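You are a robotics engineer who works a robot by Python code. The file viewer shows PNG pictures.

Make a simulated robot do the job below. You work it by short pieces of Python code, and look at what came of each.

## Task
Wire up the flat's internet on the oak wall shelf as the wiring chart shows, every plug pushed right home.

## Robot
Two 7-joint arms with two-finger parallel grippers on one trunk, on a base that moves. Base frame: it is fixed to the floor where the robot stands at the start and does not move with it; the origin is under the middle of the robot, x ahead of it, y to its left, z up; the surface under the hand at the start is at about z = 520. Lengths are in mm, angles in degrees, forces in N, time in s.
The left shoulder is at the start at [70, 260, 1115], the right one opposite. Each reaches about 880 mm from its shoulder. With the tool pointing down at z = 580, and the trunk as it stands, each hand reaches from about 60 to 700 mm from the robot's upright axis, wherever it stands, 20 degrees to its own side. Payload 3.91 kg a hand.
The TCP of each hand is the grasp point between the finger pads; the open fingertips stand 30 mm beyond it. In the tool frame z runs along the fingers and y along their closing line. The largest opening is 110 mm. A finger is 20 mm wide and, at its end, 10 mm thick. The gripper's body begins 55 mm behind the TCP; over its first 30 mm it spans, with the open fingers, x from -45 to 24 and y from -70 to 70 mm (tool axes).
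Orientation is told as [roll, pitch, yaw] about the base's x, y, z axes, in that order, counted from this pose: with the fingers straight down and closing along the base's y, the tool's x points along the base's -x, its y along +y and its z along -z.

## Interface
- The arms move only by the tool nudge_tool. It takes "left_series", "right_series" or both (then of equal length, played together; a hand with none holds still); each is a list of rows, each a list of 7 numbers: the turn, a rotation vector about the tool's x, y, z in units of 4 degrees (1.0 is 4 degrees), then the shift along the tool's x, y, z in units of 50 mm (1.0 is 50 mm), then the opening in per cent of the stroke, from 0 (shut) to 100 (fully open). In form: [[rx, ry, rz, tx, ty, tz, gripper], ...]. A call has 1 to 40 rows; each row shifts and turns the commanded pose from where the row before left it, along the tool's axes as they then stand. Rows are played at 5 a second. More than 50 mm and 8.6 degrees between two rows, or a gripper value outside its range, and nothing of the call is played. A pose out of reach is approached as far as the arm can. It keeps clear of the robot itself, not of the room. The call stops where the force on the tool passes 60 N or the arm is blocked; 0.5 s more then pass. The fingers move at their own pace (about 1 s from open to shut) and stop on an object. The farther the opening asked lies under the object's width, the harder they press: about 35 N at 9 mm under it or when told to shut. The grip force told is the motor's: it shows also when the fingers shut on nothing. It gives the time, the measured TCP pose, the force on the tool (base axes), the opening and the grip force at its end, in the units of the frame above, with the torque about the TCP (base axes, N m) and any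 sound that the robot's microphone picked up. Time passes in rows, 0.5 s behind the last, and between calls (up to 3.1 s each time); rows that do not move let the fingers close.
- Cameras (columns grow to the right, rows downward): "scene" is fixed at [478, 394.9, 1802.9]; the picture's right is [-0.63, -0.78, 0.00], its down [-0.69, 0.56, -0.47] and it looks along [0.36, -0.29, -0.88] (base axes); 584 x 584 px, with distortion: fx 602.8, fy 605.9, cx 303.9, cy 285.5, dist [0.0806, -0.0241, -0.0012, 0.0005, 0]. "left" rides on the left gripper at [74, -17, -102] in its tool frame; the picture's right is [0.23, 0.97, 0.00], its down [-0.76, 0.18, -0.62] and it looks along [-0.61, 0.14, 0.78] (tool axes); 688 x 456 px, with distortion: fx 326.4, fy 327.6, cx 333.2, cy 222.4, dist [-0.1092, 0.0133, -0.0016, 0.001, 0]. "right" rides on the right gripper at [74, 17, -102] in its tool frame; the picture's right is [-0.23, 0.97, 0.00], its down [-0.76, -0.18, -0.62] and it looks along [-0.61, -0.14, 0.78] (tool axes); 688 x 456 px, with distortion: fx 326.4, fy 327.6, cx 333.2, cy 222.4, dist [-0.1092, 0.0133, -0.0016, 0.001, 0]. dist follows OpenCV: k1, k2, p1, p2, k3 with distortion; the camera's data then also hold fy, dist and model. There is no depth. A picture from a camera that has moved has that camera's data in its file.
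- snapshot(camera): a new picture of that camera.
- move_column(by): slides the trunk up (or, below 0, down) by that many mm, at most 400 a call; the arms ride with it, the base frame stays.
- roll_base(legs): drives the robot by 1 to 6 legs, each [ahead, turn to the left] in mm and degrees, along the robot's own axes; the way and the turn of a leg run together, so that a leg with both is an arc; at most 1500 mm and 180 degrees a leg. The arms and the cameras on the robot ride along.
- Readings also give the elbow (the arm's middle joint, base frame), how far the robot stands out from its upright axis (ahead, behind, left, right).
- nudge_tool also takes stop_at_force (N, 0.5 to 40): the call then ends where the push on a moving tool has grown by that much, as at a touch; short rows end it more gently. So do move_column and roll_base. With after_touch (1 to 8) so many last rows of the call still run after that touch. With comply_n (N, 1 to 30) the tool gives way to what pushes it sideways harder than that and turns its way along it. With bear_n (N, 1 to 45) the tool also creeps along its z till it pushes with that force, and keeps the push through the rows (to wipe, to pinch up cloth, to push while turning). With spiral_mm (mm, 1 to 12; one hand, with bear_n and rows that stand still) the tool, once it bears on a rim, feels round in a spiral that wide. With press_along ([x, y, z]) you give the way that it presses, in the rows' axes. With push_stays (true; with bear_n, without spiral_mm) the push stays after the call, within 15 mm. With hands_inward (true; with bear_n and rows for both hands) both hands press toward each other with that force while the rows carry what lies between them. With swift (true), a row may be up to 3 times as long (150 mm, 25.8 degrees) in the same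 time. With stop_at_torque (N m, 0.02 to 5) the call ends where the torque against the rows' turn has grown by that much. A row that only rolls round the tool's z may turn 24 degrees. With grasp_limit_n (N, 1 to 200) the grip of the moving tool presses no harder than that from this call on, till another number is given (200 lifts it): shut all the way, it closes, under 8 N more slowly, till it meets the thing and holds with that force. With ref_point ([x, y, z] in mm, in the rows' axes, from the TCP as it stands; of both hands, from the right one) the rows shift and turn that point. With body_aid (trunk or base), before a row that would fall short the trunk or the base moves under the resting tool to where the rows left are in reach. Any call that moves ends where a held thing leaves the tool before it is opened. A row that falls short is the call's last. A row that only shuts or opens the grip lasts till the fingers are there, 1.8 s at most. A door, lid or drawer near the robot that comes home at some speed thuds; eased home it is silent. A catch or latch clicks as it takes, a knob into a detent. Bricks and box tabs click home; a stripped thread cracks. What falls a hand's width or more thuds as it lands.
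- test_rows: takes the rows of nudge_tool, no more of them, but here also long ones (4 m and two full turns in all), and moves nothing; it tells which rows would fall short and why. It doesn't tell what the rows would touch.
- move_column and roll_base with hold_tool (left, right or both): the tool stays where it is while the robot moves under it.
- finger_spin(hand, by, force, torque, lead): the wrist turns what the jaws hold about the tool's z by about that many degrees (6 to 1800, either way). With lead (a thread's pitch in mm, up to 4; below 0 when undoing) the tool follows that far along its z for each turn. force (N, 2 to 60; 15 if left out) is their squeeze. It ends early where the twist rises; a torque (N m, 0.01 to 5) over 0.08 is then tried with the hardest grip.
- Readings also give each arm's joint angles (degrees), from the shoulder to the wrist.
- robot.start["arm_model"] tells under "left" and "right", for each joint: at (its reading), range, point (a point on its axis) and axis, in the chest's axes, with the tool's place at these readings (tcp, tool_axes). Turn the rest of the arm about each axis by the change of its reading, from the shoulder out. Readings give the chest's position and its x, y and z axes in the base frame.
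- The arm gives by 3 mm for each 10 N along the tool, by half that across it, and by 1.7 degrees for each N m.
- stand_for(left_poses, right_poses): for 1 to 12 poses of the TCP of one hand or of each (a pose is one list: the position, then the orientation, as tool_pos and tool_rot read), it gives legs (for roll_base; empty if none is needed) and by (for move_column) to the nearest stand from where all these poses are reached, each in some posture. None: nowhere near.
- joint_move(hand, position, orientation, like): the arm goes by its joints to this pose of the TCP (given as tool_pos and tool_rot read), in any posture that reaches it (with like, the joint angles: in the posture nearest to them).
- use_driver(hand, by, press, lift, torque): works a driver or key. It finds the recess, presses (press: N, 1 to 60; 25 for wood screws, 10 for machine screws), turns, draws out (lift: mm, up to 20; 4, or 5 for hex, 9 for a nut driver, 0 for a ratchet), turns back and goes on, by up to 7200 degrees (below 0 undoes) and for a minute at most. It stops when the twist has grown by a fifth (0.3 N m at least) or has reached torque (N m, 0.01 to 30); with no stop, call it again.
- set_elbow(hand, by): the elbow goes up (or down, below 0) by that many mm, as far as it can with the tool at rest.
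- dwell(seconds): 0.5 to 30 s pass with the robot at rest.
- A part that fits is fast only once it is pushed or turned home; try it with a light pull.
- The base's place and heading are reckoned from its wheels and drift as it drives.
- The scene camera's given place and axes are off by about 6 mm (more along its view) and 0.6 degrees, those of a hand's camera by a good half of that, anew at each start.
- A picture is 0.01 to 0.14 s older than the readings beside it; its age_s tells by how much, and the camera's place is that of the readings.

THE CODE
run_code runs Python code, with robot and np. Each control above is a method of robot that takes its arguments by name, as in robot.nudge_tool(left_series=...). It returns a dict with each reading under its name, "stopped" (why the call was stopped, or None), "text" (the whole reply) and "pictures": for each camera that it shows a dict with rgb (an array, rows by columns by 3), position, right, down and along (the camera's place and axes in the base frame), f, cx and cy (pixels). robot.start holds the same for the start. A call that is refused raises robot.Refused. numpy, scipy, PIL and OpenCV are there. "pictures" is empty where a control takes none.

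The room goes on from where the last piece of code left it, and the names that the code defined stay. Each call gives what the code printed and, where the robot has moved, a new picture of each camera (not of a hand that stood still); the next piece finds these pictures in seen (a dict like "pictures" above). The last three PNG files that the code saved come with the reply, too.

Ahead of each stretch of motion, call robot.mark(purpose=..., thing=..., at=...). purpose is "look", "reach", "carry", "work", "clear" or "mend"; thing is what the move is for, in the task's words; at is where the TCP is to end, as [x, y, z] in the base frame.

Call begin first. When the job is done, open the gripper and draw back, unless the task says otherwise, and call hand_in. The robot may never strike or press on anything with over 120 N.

Request:
begin()

```text
The code runs in /workdir/runs/start0.
time_s: 0.0
left_tool_pos: [496.1, 389.8, 1093.1]
left_tool_rot: [0.0, 0.0, 0.0]
left_wrist_force: [0.1, 0.3, -0.2]
left_ft_torque: [0.02, 0.01, 0.03]
left_gripper_width: 109.8
left_gripper_force: 0.2
left_joint angles: [143.4, 40.3, -132.0, 96.9, -83.7, 37.3, 133.9]
left_elbow: [267.5, 484.7, 1346.5]
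right_tool_pos: [521.8, -76.1, 1104.1]
right_tool_rot: [0.0, 0.1, 0.0]
right_wrist_force: [-0.5, -0.4, 0.1]
right_ft_torque: [-0.01, 0.0, 0.0]
right_gripper_width: 109.8
right_gripper_force: 0.0
right_joint angles: [148.4, -2.9, -144.0, 92.1, -29.6, 56.4, -172.5]
right_elbow: [287.4, -222.5, 1425.9]
trunk travel left (down, up): [-625.0, 315.0]
robot x, y, heading: [3.0, 2.6, -0.1]
stands out: [568.0, 284.0, 571.0, 324.0]
chest position: [1.0, -0.0, 1114.6]
chest axes: [[1.0, 0.0, -0.0002], [0.0, 1.0, -0.0002], [0.0002, 0.0002, 1.0]]
at 0 s; pictures: scene, right, left
```

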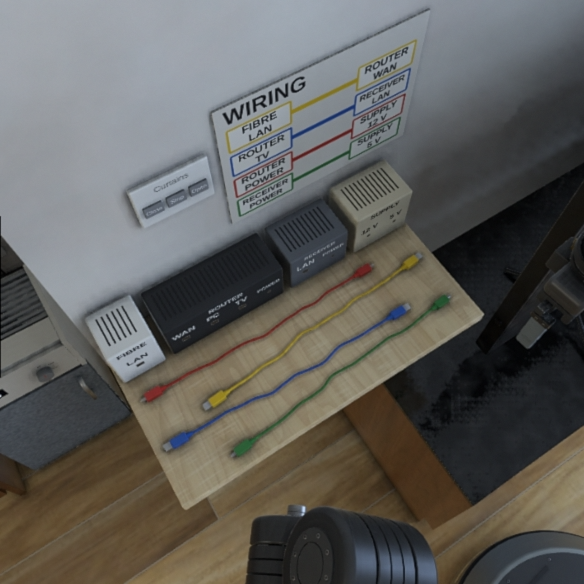

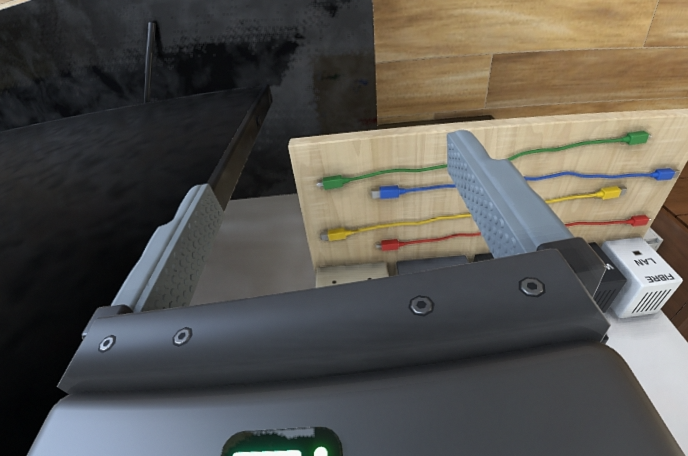

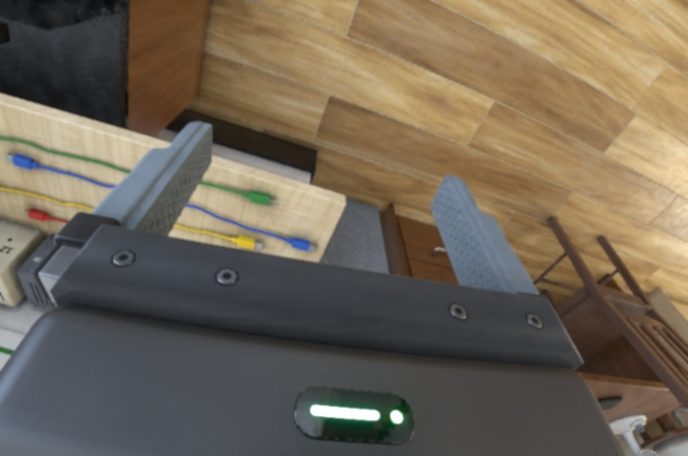

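```python
import cv2, json
from PIL import Image
print(robot.start.keys())
for k,v in robot.start.items():
    if k not in ('pictures','text'): print(k,v)
for c,p in robot.start['pictures'].items():
    print(c,{k:v for k,v in p.items() if k!='rgb'})
P0=robot.start['pictures']
def crop(img,box,s,name):
    im=Image.fromarray(img).crop(box); im=im.resize((int(im.width*s),int(im.height*s)),Image.LANCZOS); im.save(name)
crop(P0['scene']['rgb'],(70,0,500,520),2.5,'a.png')
crop(P0['scene']['rgb'],(70,230,300,480),5,'b.png')
crop(P0['scene']['rgb'],(250,140,490,360),5,'c.png')
```

```text
dict_keys(['stopped', 'text', 'time_s', 'left_tool_pos', 'left_tool_rot', 'left_wrist_force', 'left_ft_torque', 'left_gripper_width', 'left_gripper_force', 'left_joint angles', 'left_elbow', 'right_tool_pos', 'right_tool_rot', 'right_wrist_force', 'right_ft_torque', 'right_gripper_width', 'right_gripper_force', 'right_joint angles', 'right_elbow', 'trunk travel left (down, up)', 'robot x, y, heading', 'stands out', 'chest position', 'chest axes', 'pictures', 'arm_model'])
stopped None
time_s 0.0
left_tool_pos [496.1, 389.8, 1093.1]
left_tool_rot [0.0, 0.0, 0.0]
left_wrist_force [0.1, 0.3, -0.2]
left_ft_torque [0.02, 0.01, 0.03]
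left_gripper_width 109.8
left_gripper_force 0.2
left_joint angles [143.4, 40.3, -132.0, 96.9, -83.7, 37.3, 133.9]
left_elbow [267.5, 484.7, 1346.5]
right_tool_pos [521.8, -76.1, 1104.1]
right_tool_rot [0.0, 0.1, 0.0]
right_wrist_force [-0.5, -0.4, 0.1]
right_ft_torque [-0.01, 0.0, 0.0]
right_gripper_width 109.8
right_gripper_force 0.0
right_joint angles [148.4, -2.9, -144.0, 92.1, -29.6, 56.4, -172.5]
right_elbow [287.4, -222.5, 1425.9]
trunk travel left (down, up) [-625.0, 315.0]
robot x, y, heading [3.0, 2.6, -0.1]
stands out [568.0, 284.0, 571.0, 324.0]
chest position [1.0, -0.0, 1114.6]
chest axes [[1.0, 0.0, -0.0002], [0.0, 1.0, -0.0002], [0.0002, 0.0002, 1.0]]
arm_model {'left': {'at': [143.38, 40.25, -132.02, 96.93, -83.65, 37.33, 133.91], 'range': [[-66.0, 170.0], [-23.0, 147.0], [-147.0, 147.0], [2.0, 144.0], [-84.0, 84.0], [-115.0, 115.0], [-172.0, 172.0]], 'point': [[69.8, 187.6, 0.1], [69.8, 260.0, 0.1], [121.5, 333.3, 69.7], [267.6, 486.8, 231.5], [461.7, 355.9, 230.0], [494.3, 389.8, 168.3], [494.3, 389.8, 113.3]], 'axis': [[0.0, -1.0, -0.0002], [-0.8027, -0.0001, 0.5964], [-0.4552, -0.646, -0.6127], [0.3383, 0.511, -0.7902], [-0.5513, -0.5729, -0.6066], [-0.7205, 0.6934, 0.0], [-0.0001, -0.0001, 1.0]], 'slides': [False, False, False, False, False, False, False], 'tcp': [494.3, 389.8, -21.7], 'tool_axes': [[-1.0, -0.0002, -0.0001], [-0.0002, 1.0, 0.0001], [0.0001, 0.0001, -1.0]]}, 'right': {'at': [148.39, -2.93, -143.98, 92.13, -29.63, 56.44, -172.46], 'range': [[-66.0, 170.0], [-23.0, 147.0], [-147.0, 147.0], [2.0, 144.0], [-84.0, 84.0], [-115.0, 115.0], [-172.0, 172.0]], 'point': [[69.8, -188.0, 0.1], [69.8, -260.3, 0.0], [129.2, -254.5, 96.6], [288.7, -222.8, 308.0], [457.3, -84.8, 222.3], [521.3, -76.3, 179.4], [521.3, -76.3, 124.4]], 'axis': [[0.0, -1.0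, -0.0002], [0.8517, 0.0001, -0.524], [0.5233, 0.051, 0.8506], [-0.5225, 0.8077, 0.273], [0.5479, 0.0728, 0.8334], [-0.1313, 0.9913, -0.0003], [0.0001, -0.0003, -1.0]], 'slides': [False, False, False, False, False, False, False], 'tcp': [521.4, -76.4, -10.6], 'tool_axes': [[-1.0, 0.0, -0.0001], [0.0, 1.0, -0.0003], [0.0001, -0.0003, -1.0]]}}
scene {'position': array([ 478. ,  394.9, 1802.9]), 'right': array([-0.6284, -0.7779,  0.    ]), 'down': array([-0.688 ,  0.5558, -0.4666]), 'along': array([ 0.363 , -0.2932, -0.8845]), 'f': 602.8, 'cx': 303.9, 'cy': 285.5, 'fy': 605.9, 'dist': array([ 0.0806, -0.0241, -0.0012,  0.0005,  0.    ]), 'model': 'radial', 'age_s': 0.085}
right {'position': array([ 447.9,  -59.1, 1206.4]), 'right': array([ 2.264e-01,  9.740e-01, -4.000e-04]), 'down': array([ 0.761 , -0.1766,  0.6241]), 'along': array([ 0.6078, -0.1417, -0.7813]), 'f': 326.4, 'cx': 333.2, 'cy': 222.4, 'fy': 327.6, 'dist': array([-0.1092,  0.0133, -0.0016,  0.001 ,  0.    ]), 'model': 'radial', 'age_s': 0.031}
left {'position': array([ 422. ,  374.4, 1195.6]), 'right': array([-2.282e-01,  9.736e-01, -8.000e-04]), 'down': array([0.7617, 0.1791, 0.6228]), 'along': array([ 0.6065,  0.1416, -0.7824]), 'f': 326.4, 'cx': 333.2, 'cy': 222.4, 'fy': 327.6, 'dist': array([-0.1092,  0.0133, -0.0016,  0.001 ,  0.    ]), 'model': 'radial', 'age_s': 0.05}
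at 0 s; pictures: a.png, b.png, c.png
```

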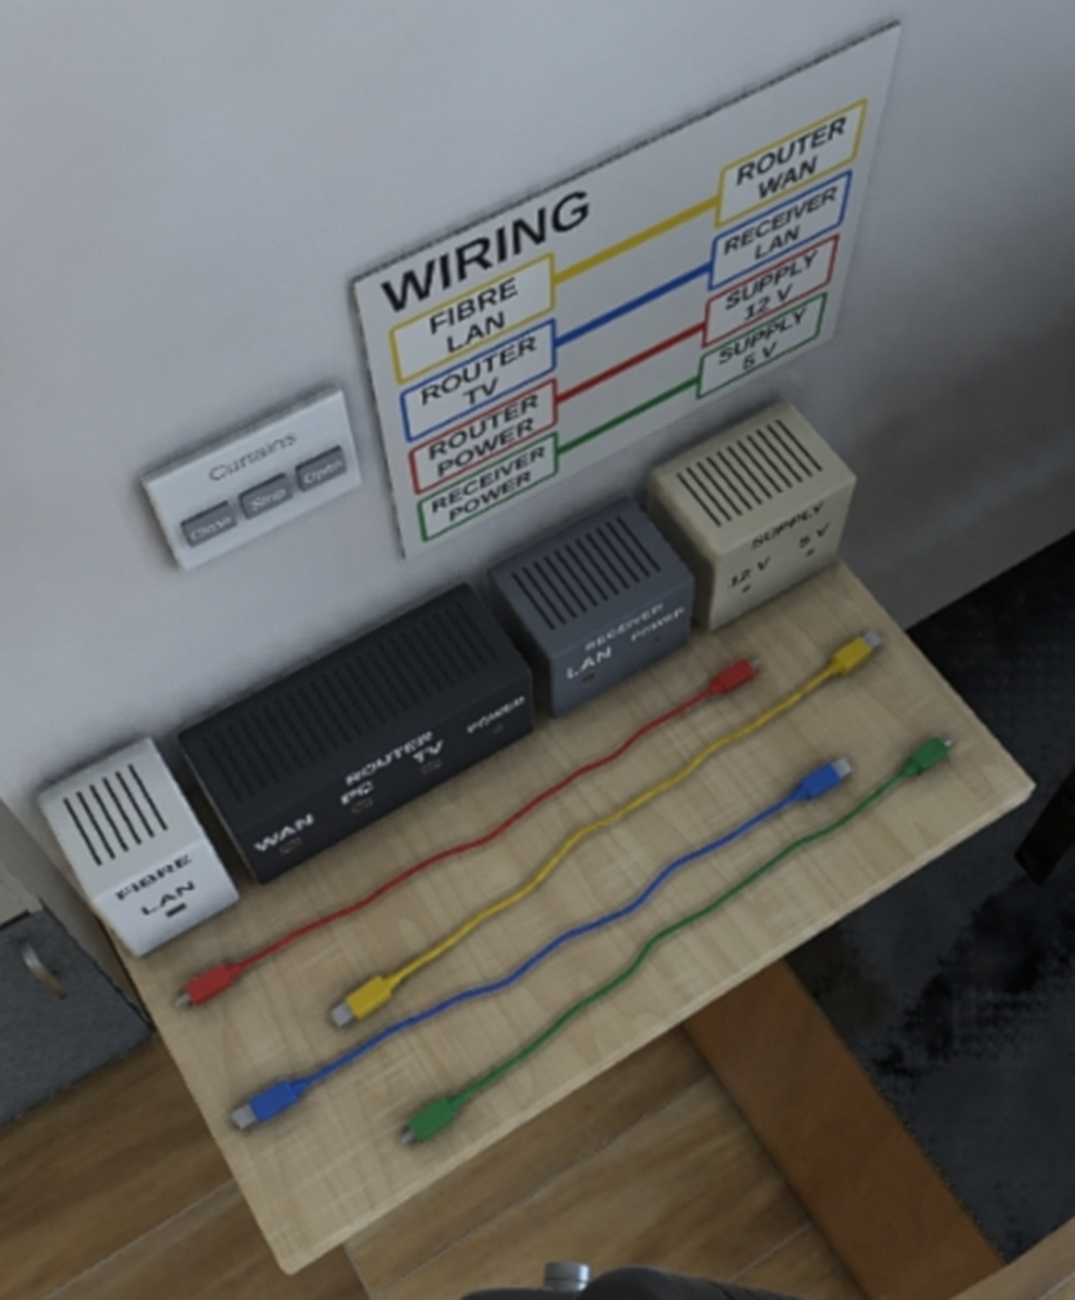

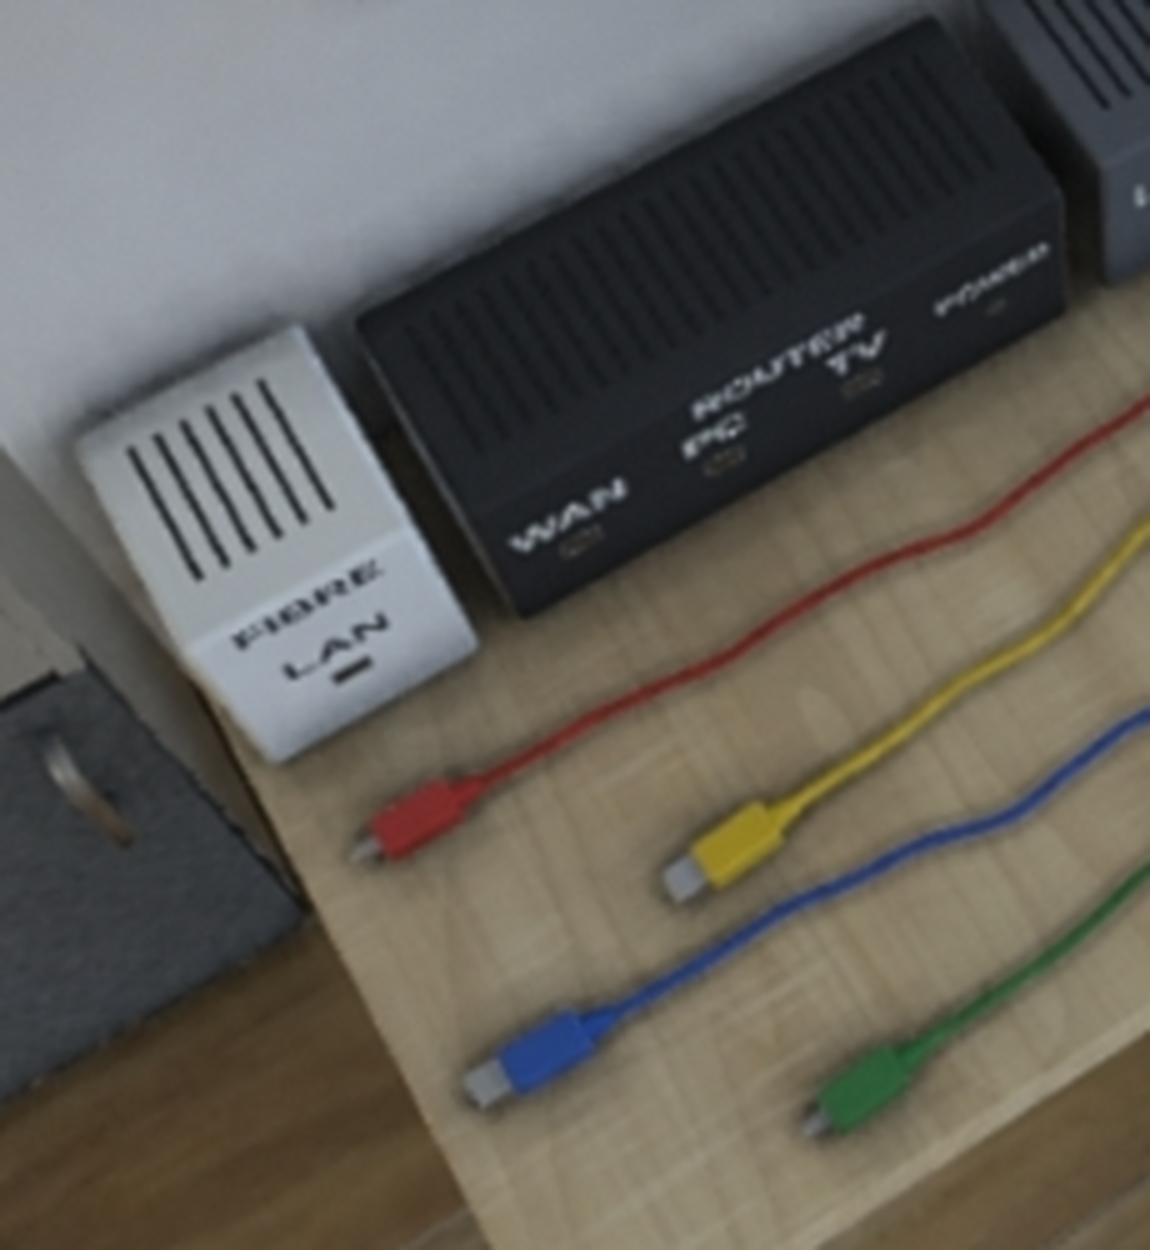

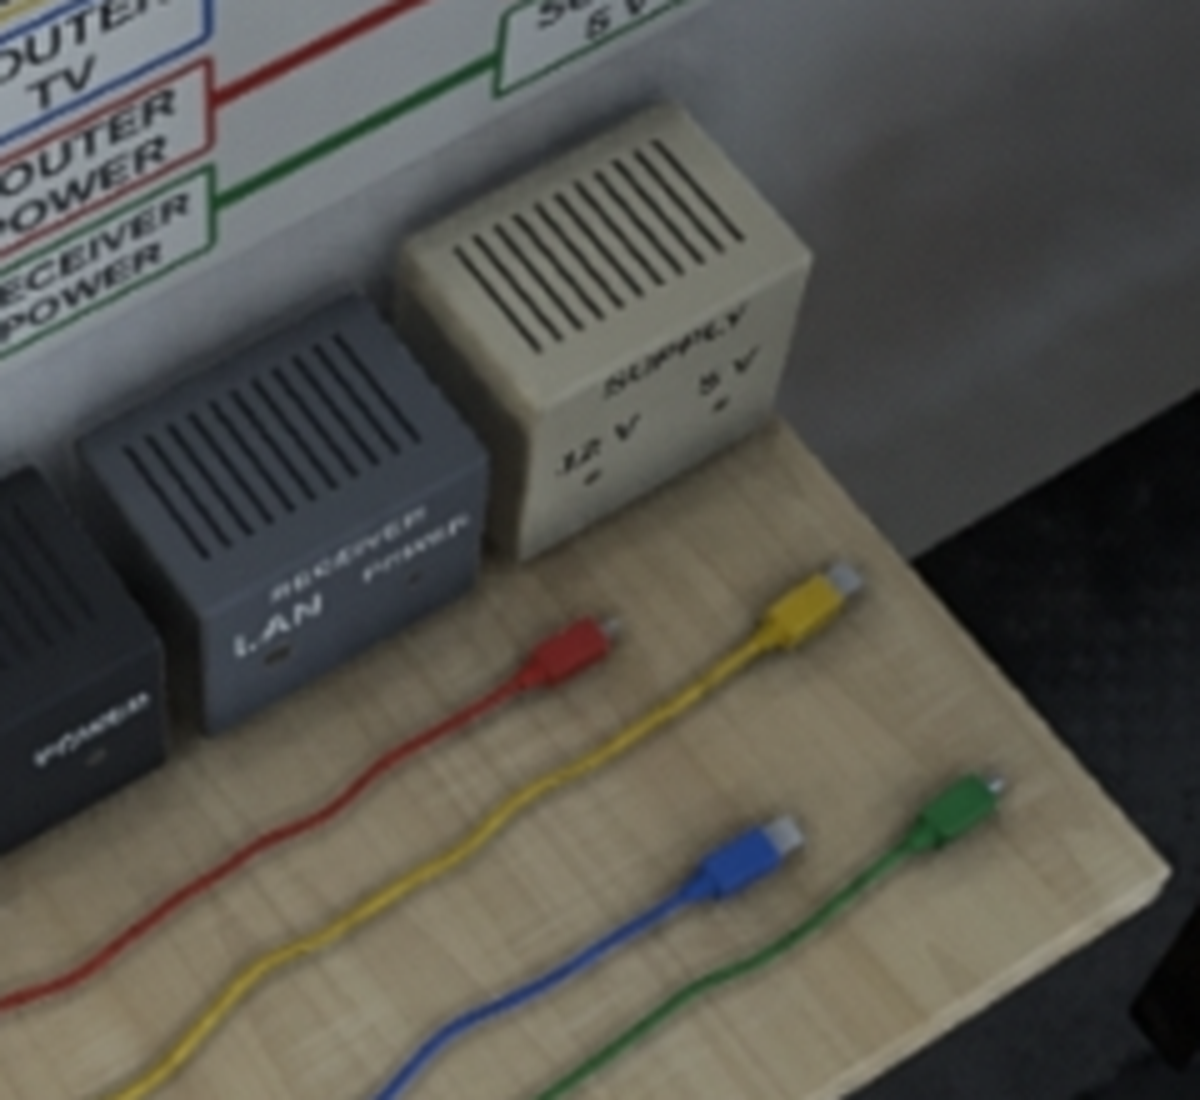

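```python
crop(P0['right']['rgb'],(280,100,500,320),5,'a.png')
crop(P0['right']['rgb'],(480,100,688,330),5,'b.png')
crop(P0['left']['rgb'],(0,80,360,320),3.5,'c.png')
```

```text
at 0 s; pictures: a.png, b.png, c.png
```

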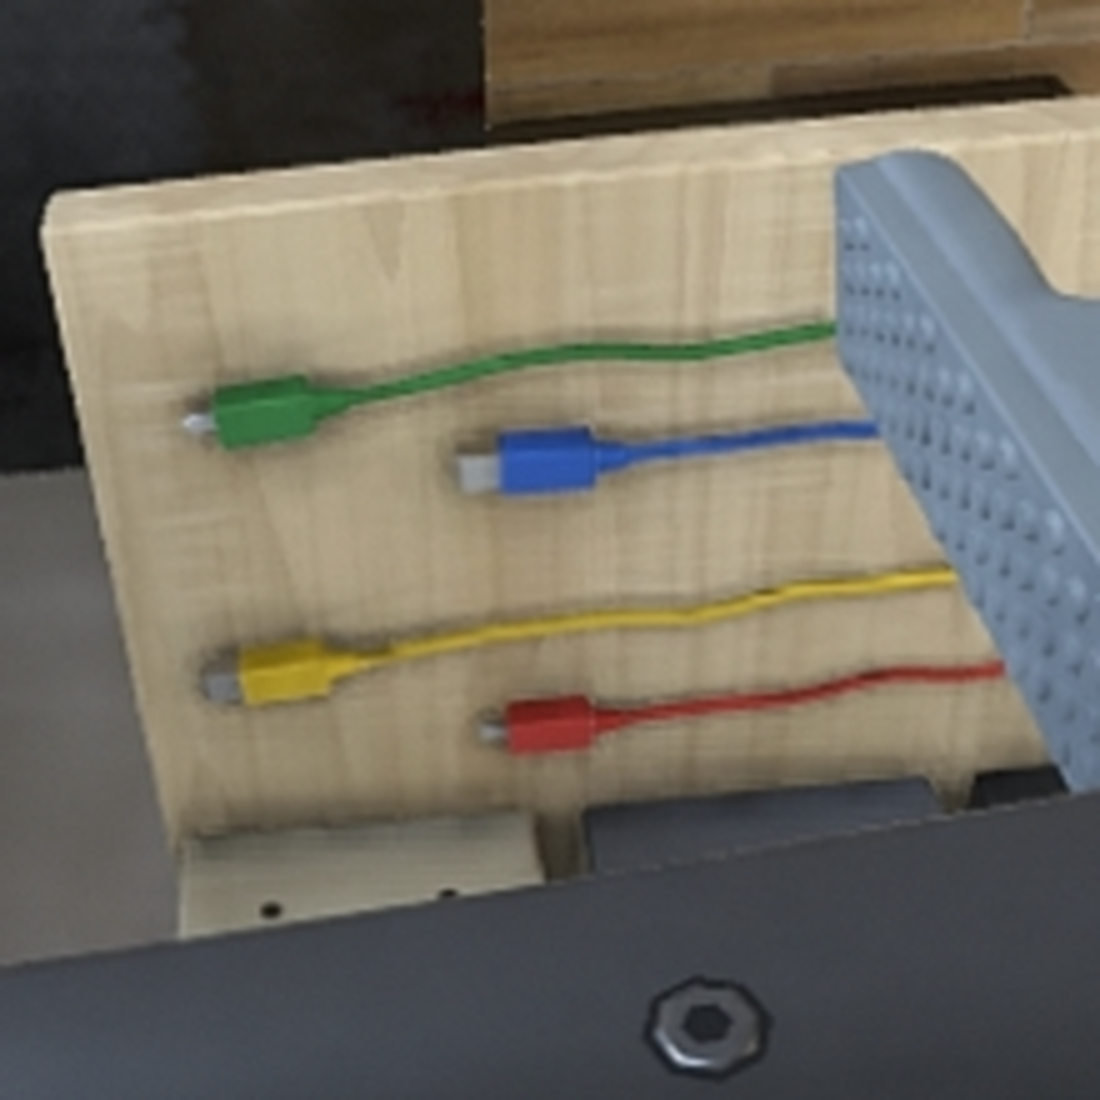

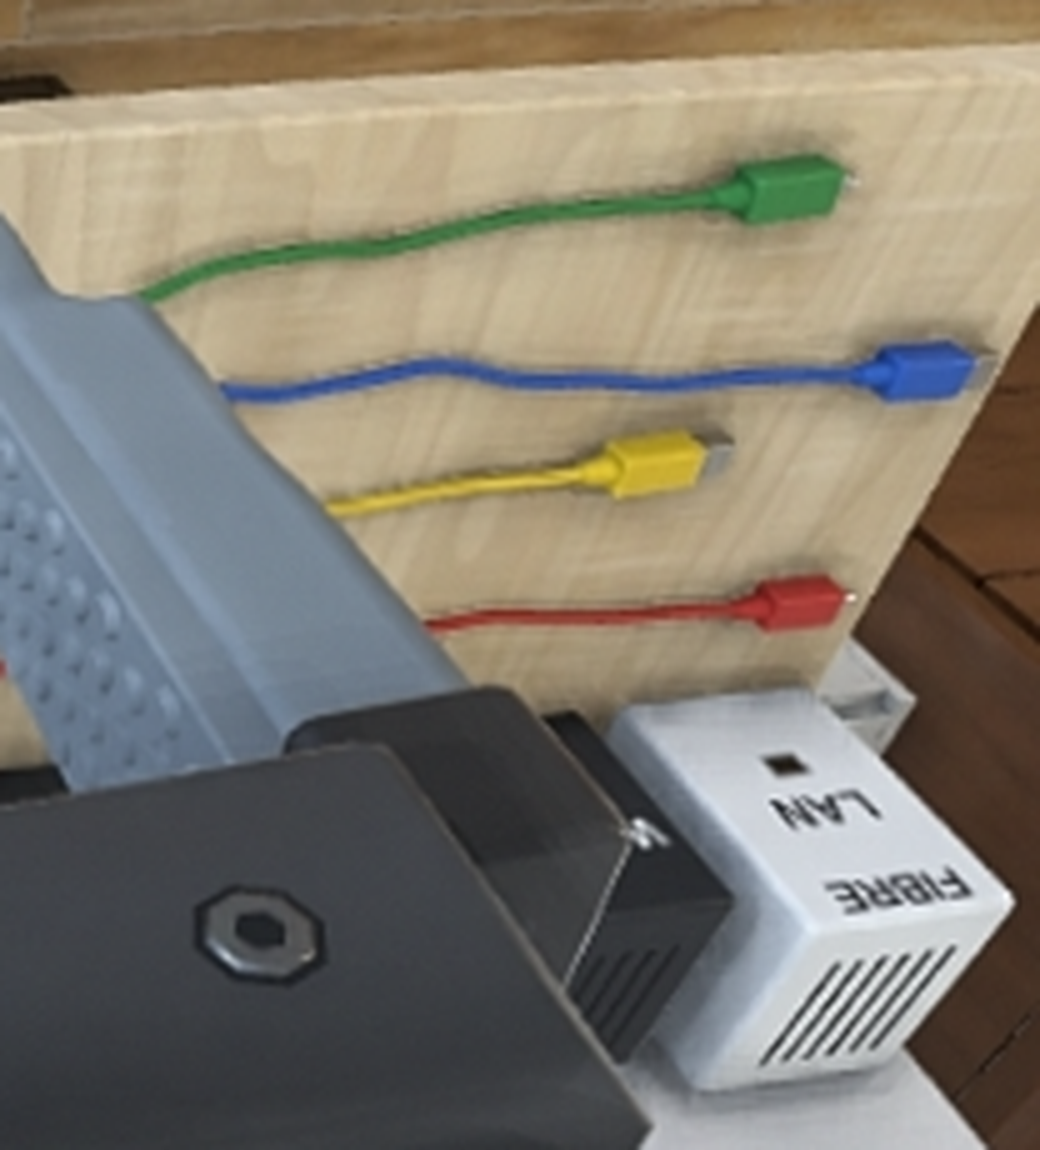

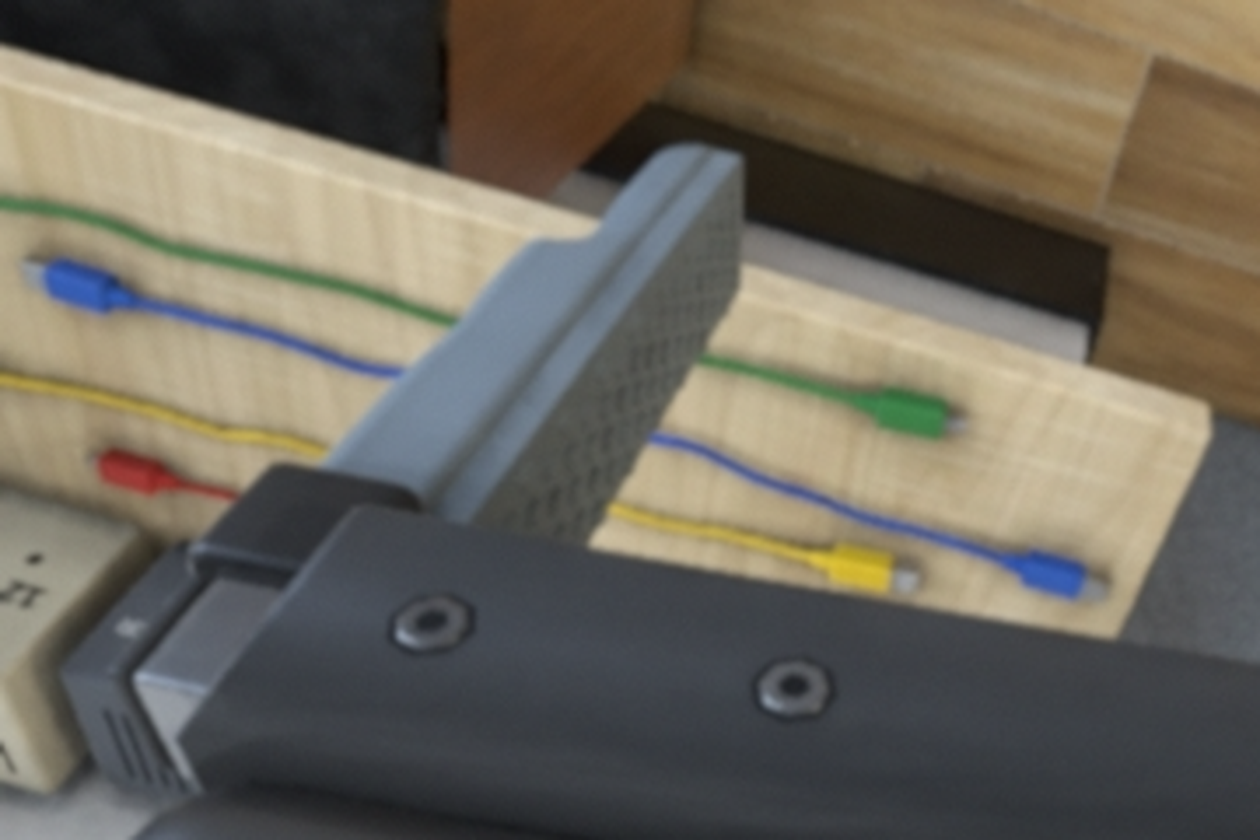

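```python
from scipy.spatial.transform import Rotation as Rot
from scipy.optimize import least_squares
np.set_printoptions(precision=2,suppress=True,linewidth=160)
def Kof(p): return np.array([[p['f'],0,p['cx']],[0,p['fy'],p['cy']],[0,0,1.]])
def Rof(p): return np.array([p['right'],p['down'],p['along']]).T
def ray(p,uv):
    n=cv2.undistortPointsIter(np.array([[uv]],float),Kof(p),np.array(p['dist']),None,None,(3,100,1e-9))[0,0]
    d=Rof(p)@np.array([n[0],n[1],1.]); return np.array(p['position'],float),d/np.linalg.norm(d)
def proj(p,X):
    X=np.atleast_2d(np.array(X,float)); c=(X-p['position'])@Rof(p)
    return cv2.projectPoints(c,np.zeros(3),np.zeros(3),Kof(p),np.array(p['dist']))[0][:,0,:]
def tri(*obs):
    A=np.zeros((3,3));b=np.zeros(3);rs=[ray(p,uv) for p,uv in obs]
    for o,d in rs:
        M=np.eye(3)-np.outer(d,d);A+=M;b+=M@o
    X=np.linalg.solve(A,b)
    return X,[round(float(np.linalg.norm(np.cross(X-o,d))),1) for o,d in rs]
def onplane(p,uv,n,c):
    o,d=ray(p,uv); n=np.array(n,float); return o+d*(c-n@o)/(n@d)
def onz(p,uv,z): return onplane(p,uv,[0,0,1],z)
def cp(box0,s,x,y): return (box0[0]+x/s-0.5,box0[1]+y/s-0.5)
S,R_,L_=P0['scene'],P0['right'],P0['left']
sb=lambda x,y:cp((70,230),5,x,y); sc=lambda x,y:cp((250,140),5,x,y); sa=lambda x,y:cp((70,0),2.5,x,y)
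ra=lambda x,y:cp((280,100),5,x,y); rb=lambda x,y:cp((480,100),5,x,y); lc=lambda x,y:cp((0,80),3.5,x,y)
print('redL',tri((S,sb(415,818)),(R_,rb(803,603))))
print('yelL',tri((S,sb(737,843)),(R_,rb(655,465)),(L_,lc(862,568))))
print('bluL',tri((S,sb(545,1052)),(R_,rb(925,372)),(L_,lc(1053,574))))
print('grnL',tri((S,sb(865,1088)),(R_,rb(790,188)),(L_,lc(913,414))))
print('redR',tri((S,sc(570,650)),(R_,ra(550,724)),(L_,lc(130,472))))
print('yelR',tri((S,sc(805,608)),(R_,ra(285,673))))
print('bluR',tri((S,sc(742,860)),(R_,ra(546,460)),(L_,lc(78,285))))
print('grnR',tri((S,sc(958,808)),(R_,ra(263,412))))
print('fibre',tri((S,sb(352,671)),(R_,rb(786,765))))
print('12V',tri((S,sc(592,477)),(R_,ra(448,893)),(L_,lc(35,558))))
print('5V',tri((S,sc(720,404)),(R_,ra(271,910))))
print('shelf FR',tri((S,sc(1168,872)),(R_,ra(45,235))))
print('shelf FL',tri((S,sa(285,1265)),(L_,lc(1210,435))))
print('fibre top FL',tri((S,sb(188,652)),(R_,rb(1012,900))))
print('fibre top FR',tri((S,sb(405,528)),(R_,rb(815,925))))
print('fibre top BR',tri((S,sb(298,325)),(R_,rb(700,1090))))
```

```text
redL (array([888.13, 395.69, 798.86]), [3.7, 3.7])
yelL (array([810.69, 315.5 , 795.79]), [5.4, 3.5, 4.2])
bluL (array([792.5 , 404.84, 796.55]), [5.4, 3.4, 4.2])
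grnL (array([715.23, 330.72, 797.24]), [6.6, 3.8, 4.0])
redR (array([842.83, -52.9 , 789.87]), [5.7, 2.6, 5.8])
yelR (array([ 807.42, -138.12,  780.1 ]), [1.8, 1.8])
bluR (array([734.2 , -41.48, 791.61]), [7.2, 3.6, 6.0])
grnR (array([ 707.77, -123.19,  776.59]), [3.5, 3.5])
fibre (array([933.68, 384.21, 830.43]), [2.3, 2.3])
12V (array([883.5 , -97.16, 821.77]), [5.5, 1.4, 6.1])
5V (array([ 885.27, -159.87,  814.41]), [0.3, 0.3])
shelf FR (array([ 643.27, -174.83,  758.8 ]), [3.2, 3.2])
shelf FL (array([712.59, 457.73, 769.2 ]), [4.1, 4.1])
fibre top FL (array([938.91, 421.17, 900.28]), [1.9, 1.9])
fibre top FR (array([932.19, 346.62, 898.68]), [2.8, 2.8])
fibre top BR (array([1016.21,  334.67,  901.44]), [1.8, 1.8])
at 0 s; pictures: none, as the robot has not moved
```

```python
def bright(img,g=0.6): return (255*(img/255.)**g).astype(np.uint8)
crop(bright(S['rgb']),(320,130,584,584),3,'a.png')
crop(bright(R_['rgb'],0.5),(0,0,400,456),2.6,'b.png')
crop(bright(S['rgb']),(0,200,300,584),3,'c.png')
for uv in [(383,383),(472,505),(583,437)]: print('cab top',onz(S,uv,520))
for uv in [(374,2),(376,120)]: print('cab top R',onz(R_,uv,520))
for uv in [(131,2),(128,120)]: print('cab top L',onz(L_,uv,520))
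print('cab floor L',onz(L_,(190,108),0),onz(L_,(208,2),0))
print('tv corner',tri((S,(485,352)),(R_,(270,88))))
# gripper body
def pose(r,h):
    p=np.array(r[h+'_tool_pos'],float); R=Rot.from_euler('xyz',r[h+'_tool_rot'],degrees=True).as_matrix()@np.diag([-1,1,-1.])
    return p,R
def toolcam(p,tp,TR):
    q=dict(p); q['position']=TR.T@(p['position']-tp)
    for k in('right','down','along'): q[k]=TR.T@p[k]
    return q
RT=toolcam(R_,*pose(robot.start,'right')); LT=toolcam(L_,*pose(robot.start,'left'))
print({k:RT[k] for k in('position','right','down','along')})
for uv in [(88,338),(556,249),(58,387),(608,335)]: print(uv,onz(RT,uv,-55), onplane(RT,uv,[1,0,0],24))
for uv in [(447,134),(447,170),(207,185),(222,210)]: print('tip',onplane(RT,uv,[0,1,0],55 if uv[0]>333 else -55))
```

```text
cab top [705.88 -13.96 520.  ]
cab top [410.39  18.59 520.  ]
cab top [ 360.89 -259.82  520.  ]
cab top R [503.44   3.18 520.  ]
cab top R [726.61 -28.82 520.  ]
cab top L [529.06  15.92 520.  ]
cab top L [768.84 -13.47 520.  ]
cab floor L [938.54 -60.28  -0.  ] [569.62  -3.09   0.  ]
tv corner (array([ 608.88, -228.42,  540.82]), [5.7, 5.7])
{'position': array([  74.08,   17.  , -102.17]), 'right': array([-0.23,  0.97,  0.  ]), 'down': array([-0.76, -0.18, -0.63]), 'along': array([-0.61, -0.14,  0.78])}
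(88, 338) [ 11.26 -71.43 -55.  ] [ 24.   -53.49 -64.57]
(556, 249) [ 19.64  52.36 -55.  ] [ 24.    49.52 -58.78]
(58, 387) [ -18.39 -114.51  -55.  ] [ 24.   -54.22 -76.63]
(608, 335) [-22.67  77.75 -55.  ] [ 24.    48.44 -77.76]
tip [ 1.93 55.   40.76]
tip [-18.82  55.    42.52]
tip [ 12.53 -55.    19.41]
tip [ -2.57 -55.    20.63]
at 0 s; pictures: a.png, b.png, c.png
```

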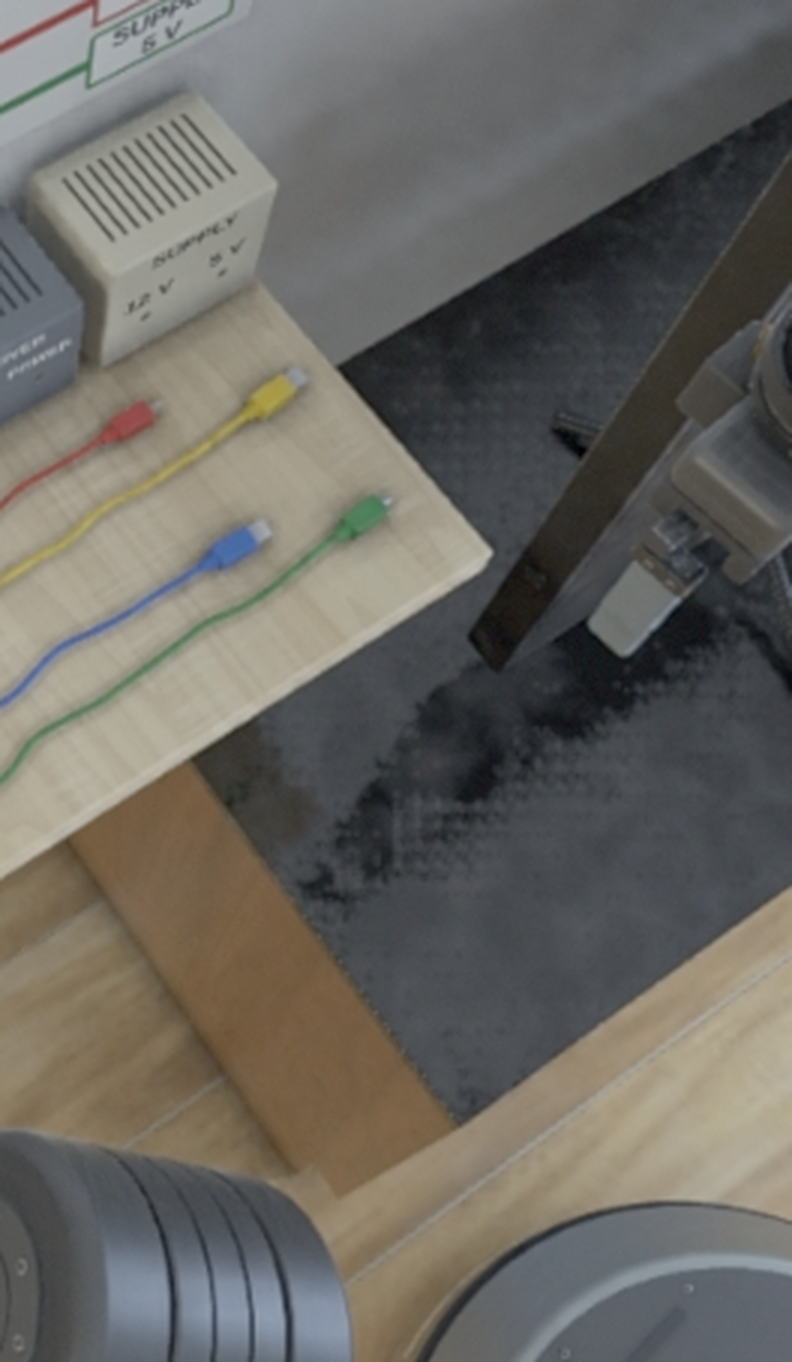

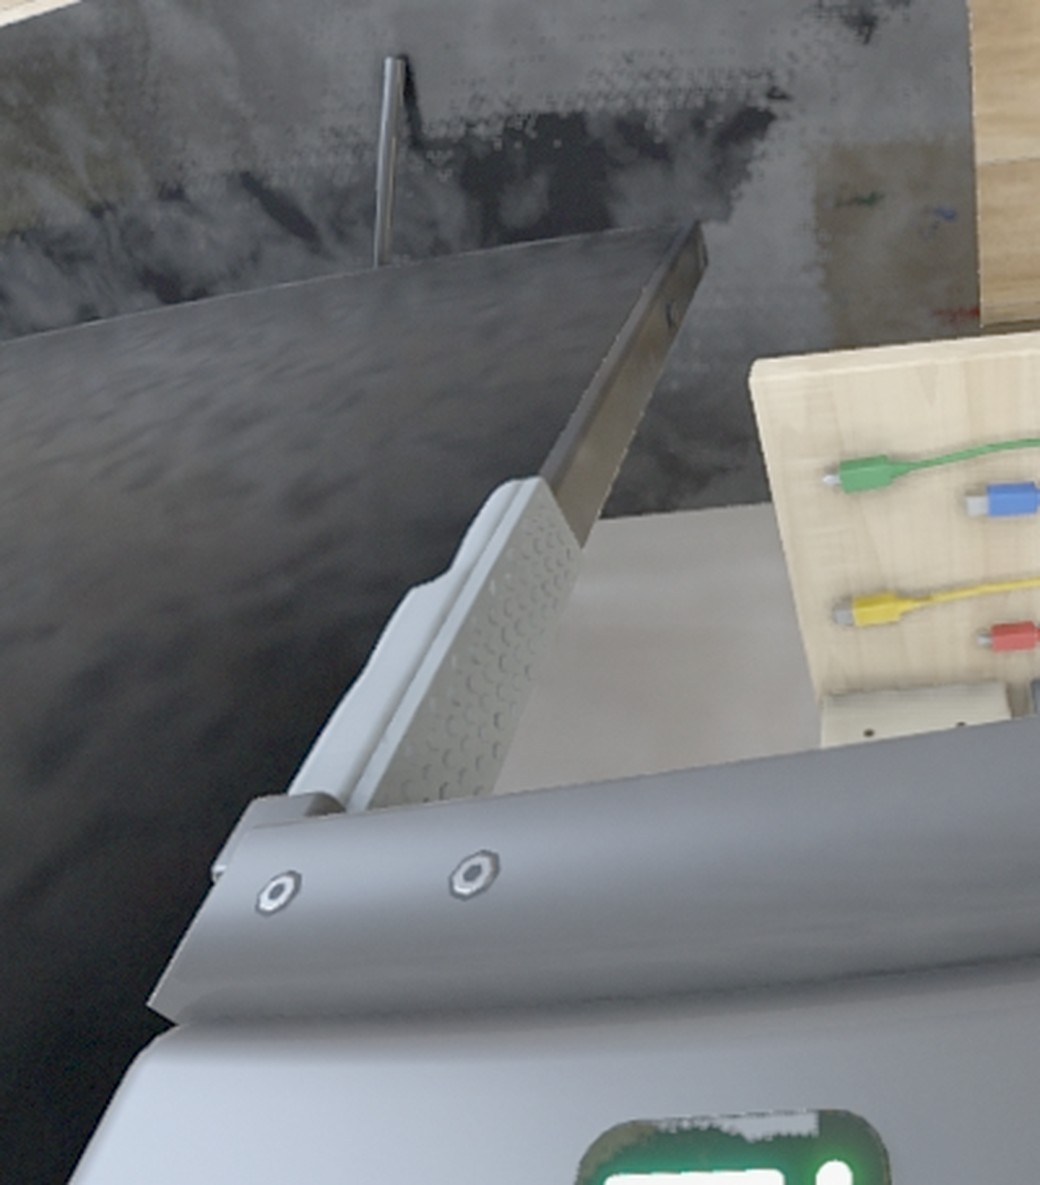

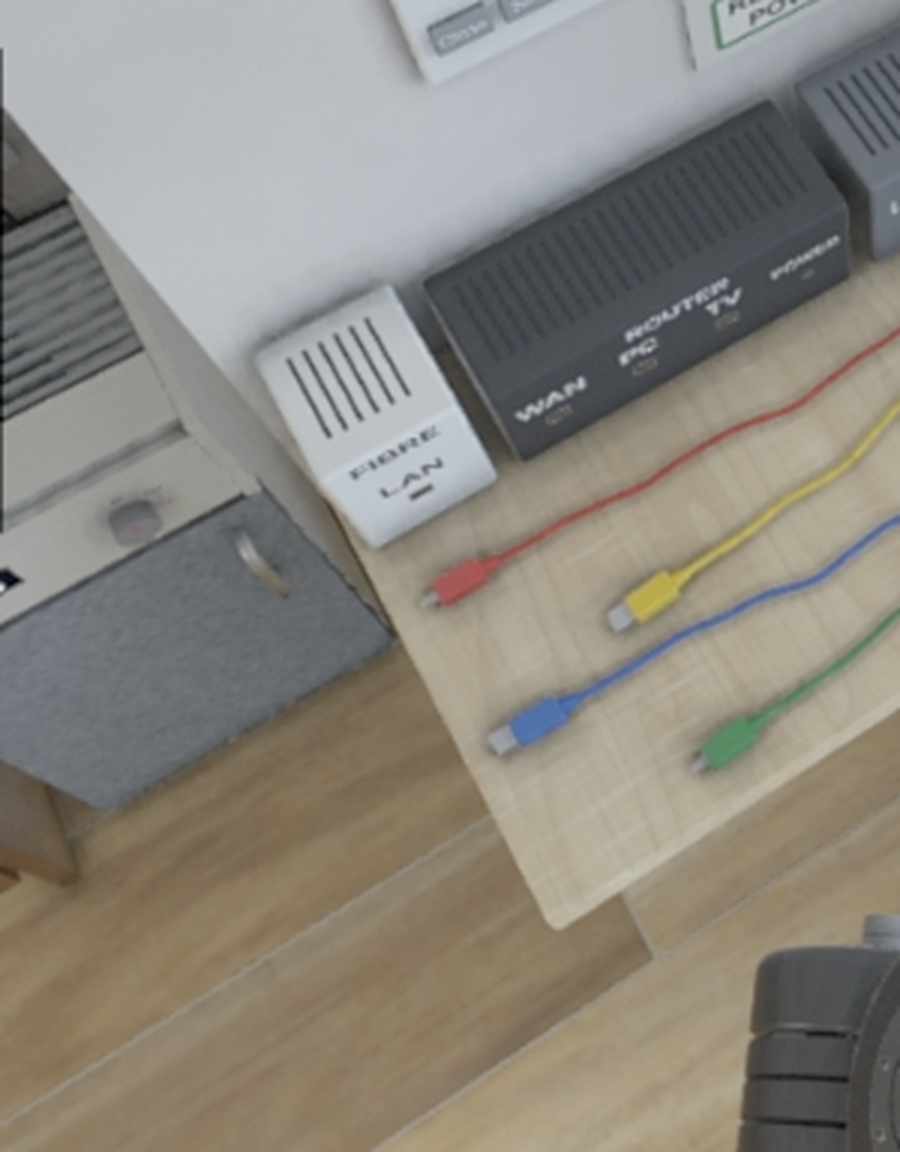

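```python
def adj(p,d):
    q=dict(p); dR=Rot.from_rotvec(np.radians(d[3:6])).as_matrix()
    q['position']=p['position']+d[:3]
    for k in('right','down','along'): q[k]=dR@p[k]
    return q
obs0={'redL':[('S',sb(415,818)),('R',rb(803,603))],
'yelL':[('S',sb(737,843)),('R',rb(655,465)),('L',lc(862,568))],
'bluL':[('S',sb(545,1052)),('R',rb(925,372)),('L',lc(1053,574))],
'grnL':[('S',sb(865,1088)),('R',rb(790,188)),('L',lc(913,414))],
'redR':[('S',sc(570,650)),('R',ra(550,724)),('L',lc(130,472))],
'yelR':[('S',sc(805,608)),('R',ra(285,673))],
'bluR':[('S',sc(742,860)),('R',ra(546,460)),('L',lc(78,285))],
'grnR':[('S',sc(958,808)),('R',ra(263,412))],
'fibre':[('S',sb(352,671)),('R',rb(786,765))],
'12V':[('S',sc(592,477)),('R',ra(448,893)),('L',lc(35,558))],
'5V':[('S',sc(720,404)),('R',ra(271,910))],
'shFR':[('S',sc(1168,872)),('R',ra(45,235))],
'shFL':[('S',sa(285,1265)),('L',lc(1210,435))],
'fibFL':[('S',sb(188,652)),('R',rb(1012,900))],
'fibFR':[('S',sb(405,528)),('R',rb(815,925))],
'fibBR':[('S',sb(298,325)),('R',rb(700,1090))]}
C0={'S':S,'R':R_,'L':L_}; names=list(obs0)
X0=np.array([tri(*[(C0[c],uv) for c,uv in obs0[n]])[0] for n in names])
def res(v):
    cams={c:adj(C0[c],v[6*i:6*i+6]) for i,c in enumerate('SRL')}; X=v[19:].reshape(-1,3); r=[]
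    for n,x in zip(names,X):
        for c,uv in obs0[n]: r+=list((proj(cams[c],x)[0]-uv)/0.5)
    r+=list((X[:8,2]-v[18])/0.5)
    r+=list(v[0:3]/np.array([4,4,6]))+list(v[3:6]/0.4)+list(v[6:9]/2.5)+list(v[9:12]/0.25)+list(v[12:15]/2.5)+list(v[15:18]/0.25)
    return np.array(r)
sol=least_squares(res,np.r_[np.zeros(18),795,X0.ravel()])
print(sol.cost,sol.x[:18].reshape(3,6),sol.x[18])
PT=dict(zip(names,sol.x[19:].reshape(-1,3)))
for n in names: print(n,PT[n])
S1,R1,L1=[adj(C0[c],sol.x[6*i:6*i+6]) for i,c in enumerate('SRL')]
for z in (0,300,1100,1300): print(z,onz(S1,(540,532),z),onz(S1,(462,583),z))
for uv in [(25,494),(35,468),(130,413),(0,498)]: print('floor S',onz(S1,uv,0))
for uv in [(390,203),(550,218),(603,238),(440,225)]: print('floor L',onz(L1,uv,0))
```

```text
10.002400836221875 [[-3.52  1.35  5.84 -0.01  0.51 -0.4 ]
 [ 0.53  1.31 -1.74 -0.   -0.04  0.14]
 [ 0.85 -1.84  0.73 -0.14 -0.12 -0.04]] 803.2960116339111
redL [877.89 392.19 803.23]
yelL [801.4  312.74 803.32]
bluL [784.18 401.25 803.27]
grnL [708.05 328.22 803.44]
redR [828.68 -48.51 803.15]
yelR [ 785.93 -130.2   803.34]
bluR [723.4  -37.88 803.34]
grnR [ 688.85 -114.9   803.29]
fibre [923.15 380.71 834.13]
12V [868.61 -91.99 833.89]
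5V [ 862.03 -151.84  834.6 ]
shFR [ 624.61 -160.64  795.71]
shFL [696.48 452.78 795.04]
fibFL [929.58 417.88 902.32]
fibFR [921.81 343.28 901.69]
fibBR [1004.4   331.09  904.9 ]
0 [ 196.8  -227.89    0.  ] [244.36  29.39   0.  ]
300 [ 242.86 -124.37  300.  ] [282.53  90.24 300.  ]
1100 [ 365.67  151.69 1100.  ] [ 384.31  252.5  1100.  ]
1300 [ 396.37  220.7  1300.  ] [ 409.75  293.07 1300.  ]
floor S [1180.47  817.23    0.  ]
floor S [1226.76  763.58    0.  ]
floor S [1191.52  473.89    0.  ]
floor S [1214.91  874.07    0.  ]
floor L [1187.34  808.52    0.  ]
floor L [1086.33 1604.82    0.  ]
floor L [1130.88 1996.77    0.  ]
floor L [1252.54 1084.65    0.  ]
at 0 s; pictures: none, as the robot has not moved
```

```python
YW=-6.6
def axes(yw):
    a=np.radians(yw); return np.array([np.cos(a),np.sin(a),0]),np.array([-np.sin(a),np.cos(a),0])
N,Sv=axes(YW); UP=np.array([0,0,1.])
FACE=np.mean([N@PT[k] for k in('fibre','12V','5V')]); print('face',FACE,[N@PT[k] for k in('fibre','12V','5V')])
def rect(p,O,U,V,w,h,res):
    # picture of the plane O+u*U+v*V, u to the right, v down
    u,v=np.meshgrid(np.arange(int(w*res))/res,np.arange(int(h*res))/res)
    X=O+u.reshape(-1,1)*U+v.reshape(-1,1)*V
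    c=(X-p['position'])@Rof(p); z=np.maximum(c[:,2],1e-3); x=c[:,0]/z; y=c[:,1]/z; r2=x*x+y*y
    k1,k2,p1,p2,k3=p['dist']; f=1+k1*r2+k2*r2**2
    mx=p['f']*(x*f+2*p1*x*y+p2*(r2+2*x*x))+p['cx']; my=p['fy']*(y*f+p1*(r2+2*y*y)+2*p2*x*y)+p['cy']
    mx[(c[:,2]<=1)|(r2>4)]=-10
    return cv2.remap(p['rgb'],mx.reshape(u.shape).astype(np.float32),my.reshape(u.shape).astype(np.float32),cv2.INTER_CUBIC)
im=bright(rect(S1,N*FACE+Sv*540+UP*940,-Sv,-UP,640,160,2.5))
im2=rect(S1,N*(FACE+100)+Sv*560+UP*803,-Sv,-N,680,380,2.35)
Image.fromarray(im).save('a.png'); Image.fromarray(im2).save('b.png')
for k,uv in dict(wan=sb(582,541),pc=sb(724,461),tv=sb(862,383),rpow=sb(995,308),lan=sc(278,657),pow=sc(415,577),v12=sc(592,477),v5=sc(720,404),fib=sb(352,671)).items():
    X=onplane(S1,uv,N,FACE); print(k,X,'s',Sv@X)
for k in names[:8]: print(k,'d',FACE-N@PT[k],'s',Sv@PT[k])
im=S['rgb'].copy()
for z,col in ((300,(255,0,0)),(150,(0,255,0))):
    for a in np.radians(np.arange(-90,90,3)):
        u=proj(S1,[284*np.cos(a),284*np.sin(a),z])[0]; cv2.circle(im,(int(u[0]),int(u[1])),1,col,-1)
crop(im,(384,434,584,584),4,'c.png')
def Rtool(yaw,th,roll=0):
    # camera on the nose side; forward = yaw; fingers lean forward by th
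    return Rot.from_euler('z',yaw,degrees=True).as_matrix()@Rot.from_euler('x',roll,degrees=True).as_matrix()@Rot.from_euler('y',-th,degrees=True).as_matrix()@np.diag([1,-1,-1.])
def rpy(R): return Rot.from_matrix(R@np.diag([-1,1,-1.])).as_euler('xyz',degrees=True)
print(Rtool(0,30))
def W(d,s,z): return N*(FACE-d)+Sv*s+UP*z
poses=[]
for k in ['redL','bluL','grnL','redR','yelR','grnR']:
    R=Rtool(YW+(90 if k[-1]=='L' else -90),35); poses.append(list(PT[k]-30*R[:,2])+list(rpy(R)))
for k in ['fibre','5V']:
    R=Rtool(YW,35); poses.append(list(PT[k]-16*N-30*R[:,2])+list(rpy(R)))
for kw in ({'left_poses':poses},{'right_poses':poses}):
    try: print(robot.stand_for(**kw)['text'])
    except Exception as e: print(e)
```

```text
face 873.4910275659607 [np.float64(873.2728555120118), np.float64(873.4263328600512), np.float64(873.7738943258189)]
wan [913.39 294.51 832.94] s 397.5427717598773
pc [906.97 238.94 833.02] s 341.6040344909925
tv [900.52 183.27 833.25] s 285.5552943490565
rpow [894.14 128.08 833.32] s 229.99733821474544
lan [885.06  49.64 831.67] s 151.0368417087926
pow [878.06 -10.91 833.77] s 90.08659685826349
v12 [868.73 -91.5  833.86] s 8.95952635265831
v5 [ 861.81 -151.31  834.43] s -51.2559042142845
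fib [923.4  380.97 832.46] s 484.5809584887224
redL d 46.49386361500183 s 490.48868942513343
yelL d 113.3497047561068 s 402.77841824738704
bluL d 140.62701444462903 s 488.7251216632655
grnL d 207.86188261874804 s 407.42969369517976
redR d 44.728763553700105 s 47.062357257033035
yelR d 77.80245512503188 s -39.00927481422931
bluR d 150.53237979667858 s 45.51297182433737
grnR d 175.99784182461065 s -34.959321415146555
[[ 0.87  0.    0.5 ]
 [ 0.   -1.    0.  ]
 [ 0.5   0.   -0.87]]
legs: [[0.0, 45.0], [106.1, 0.0], [0.0, -105.0]]
by: 0.0
legs: [[0.0, 51.3], [480.2, 0.0], [0.0, -51.3]]
by: 0.0
at 0 s; pictures: scene, a.png, b.png, c.png
```

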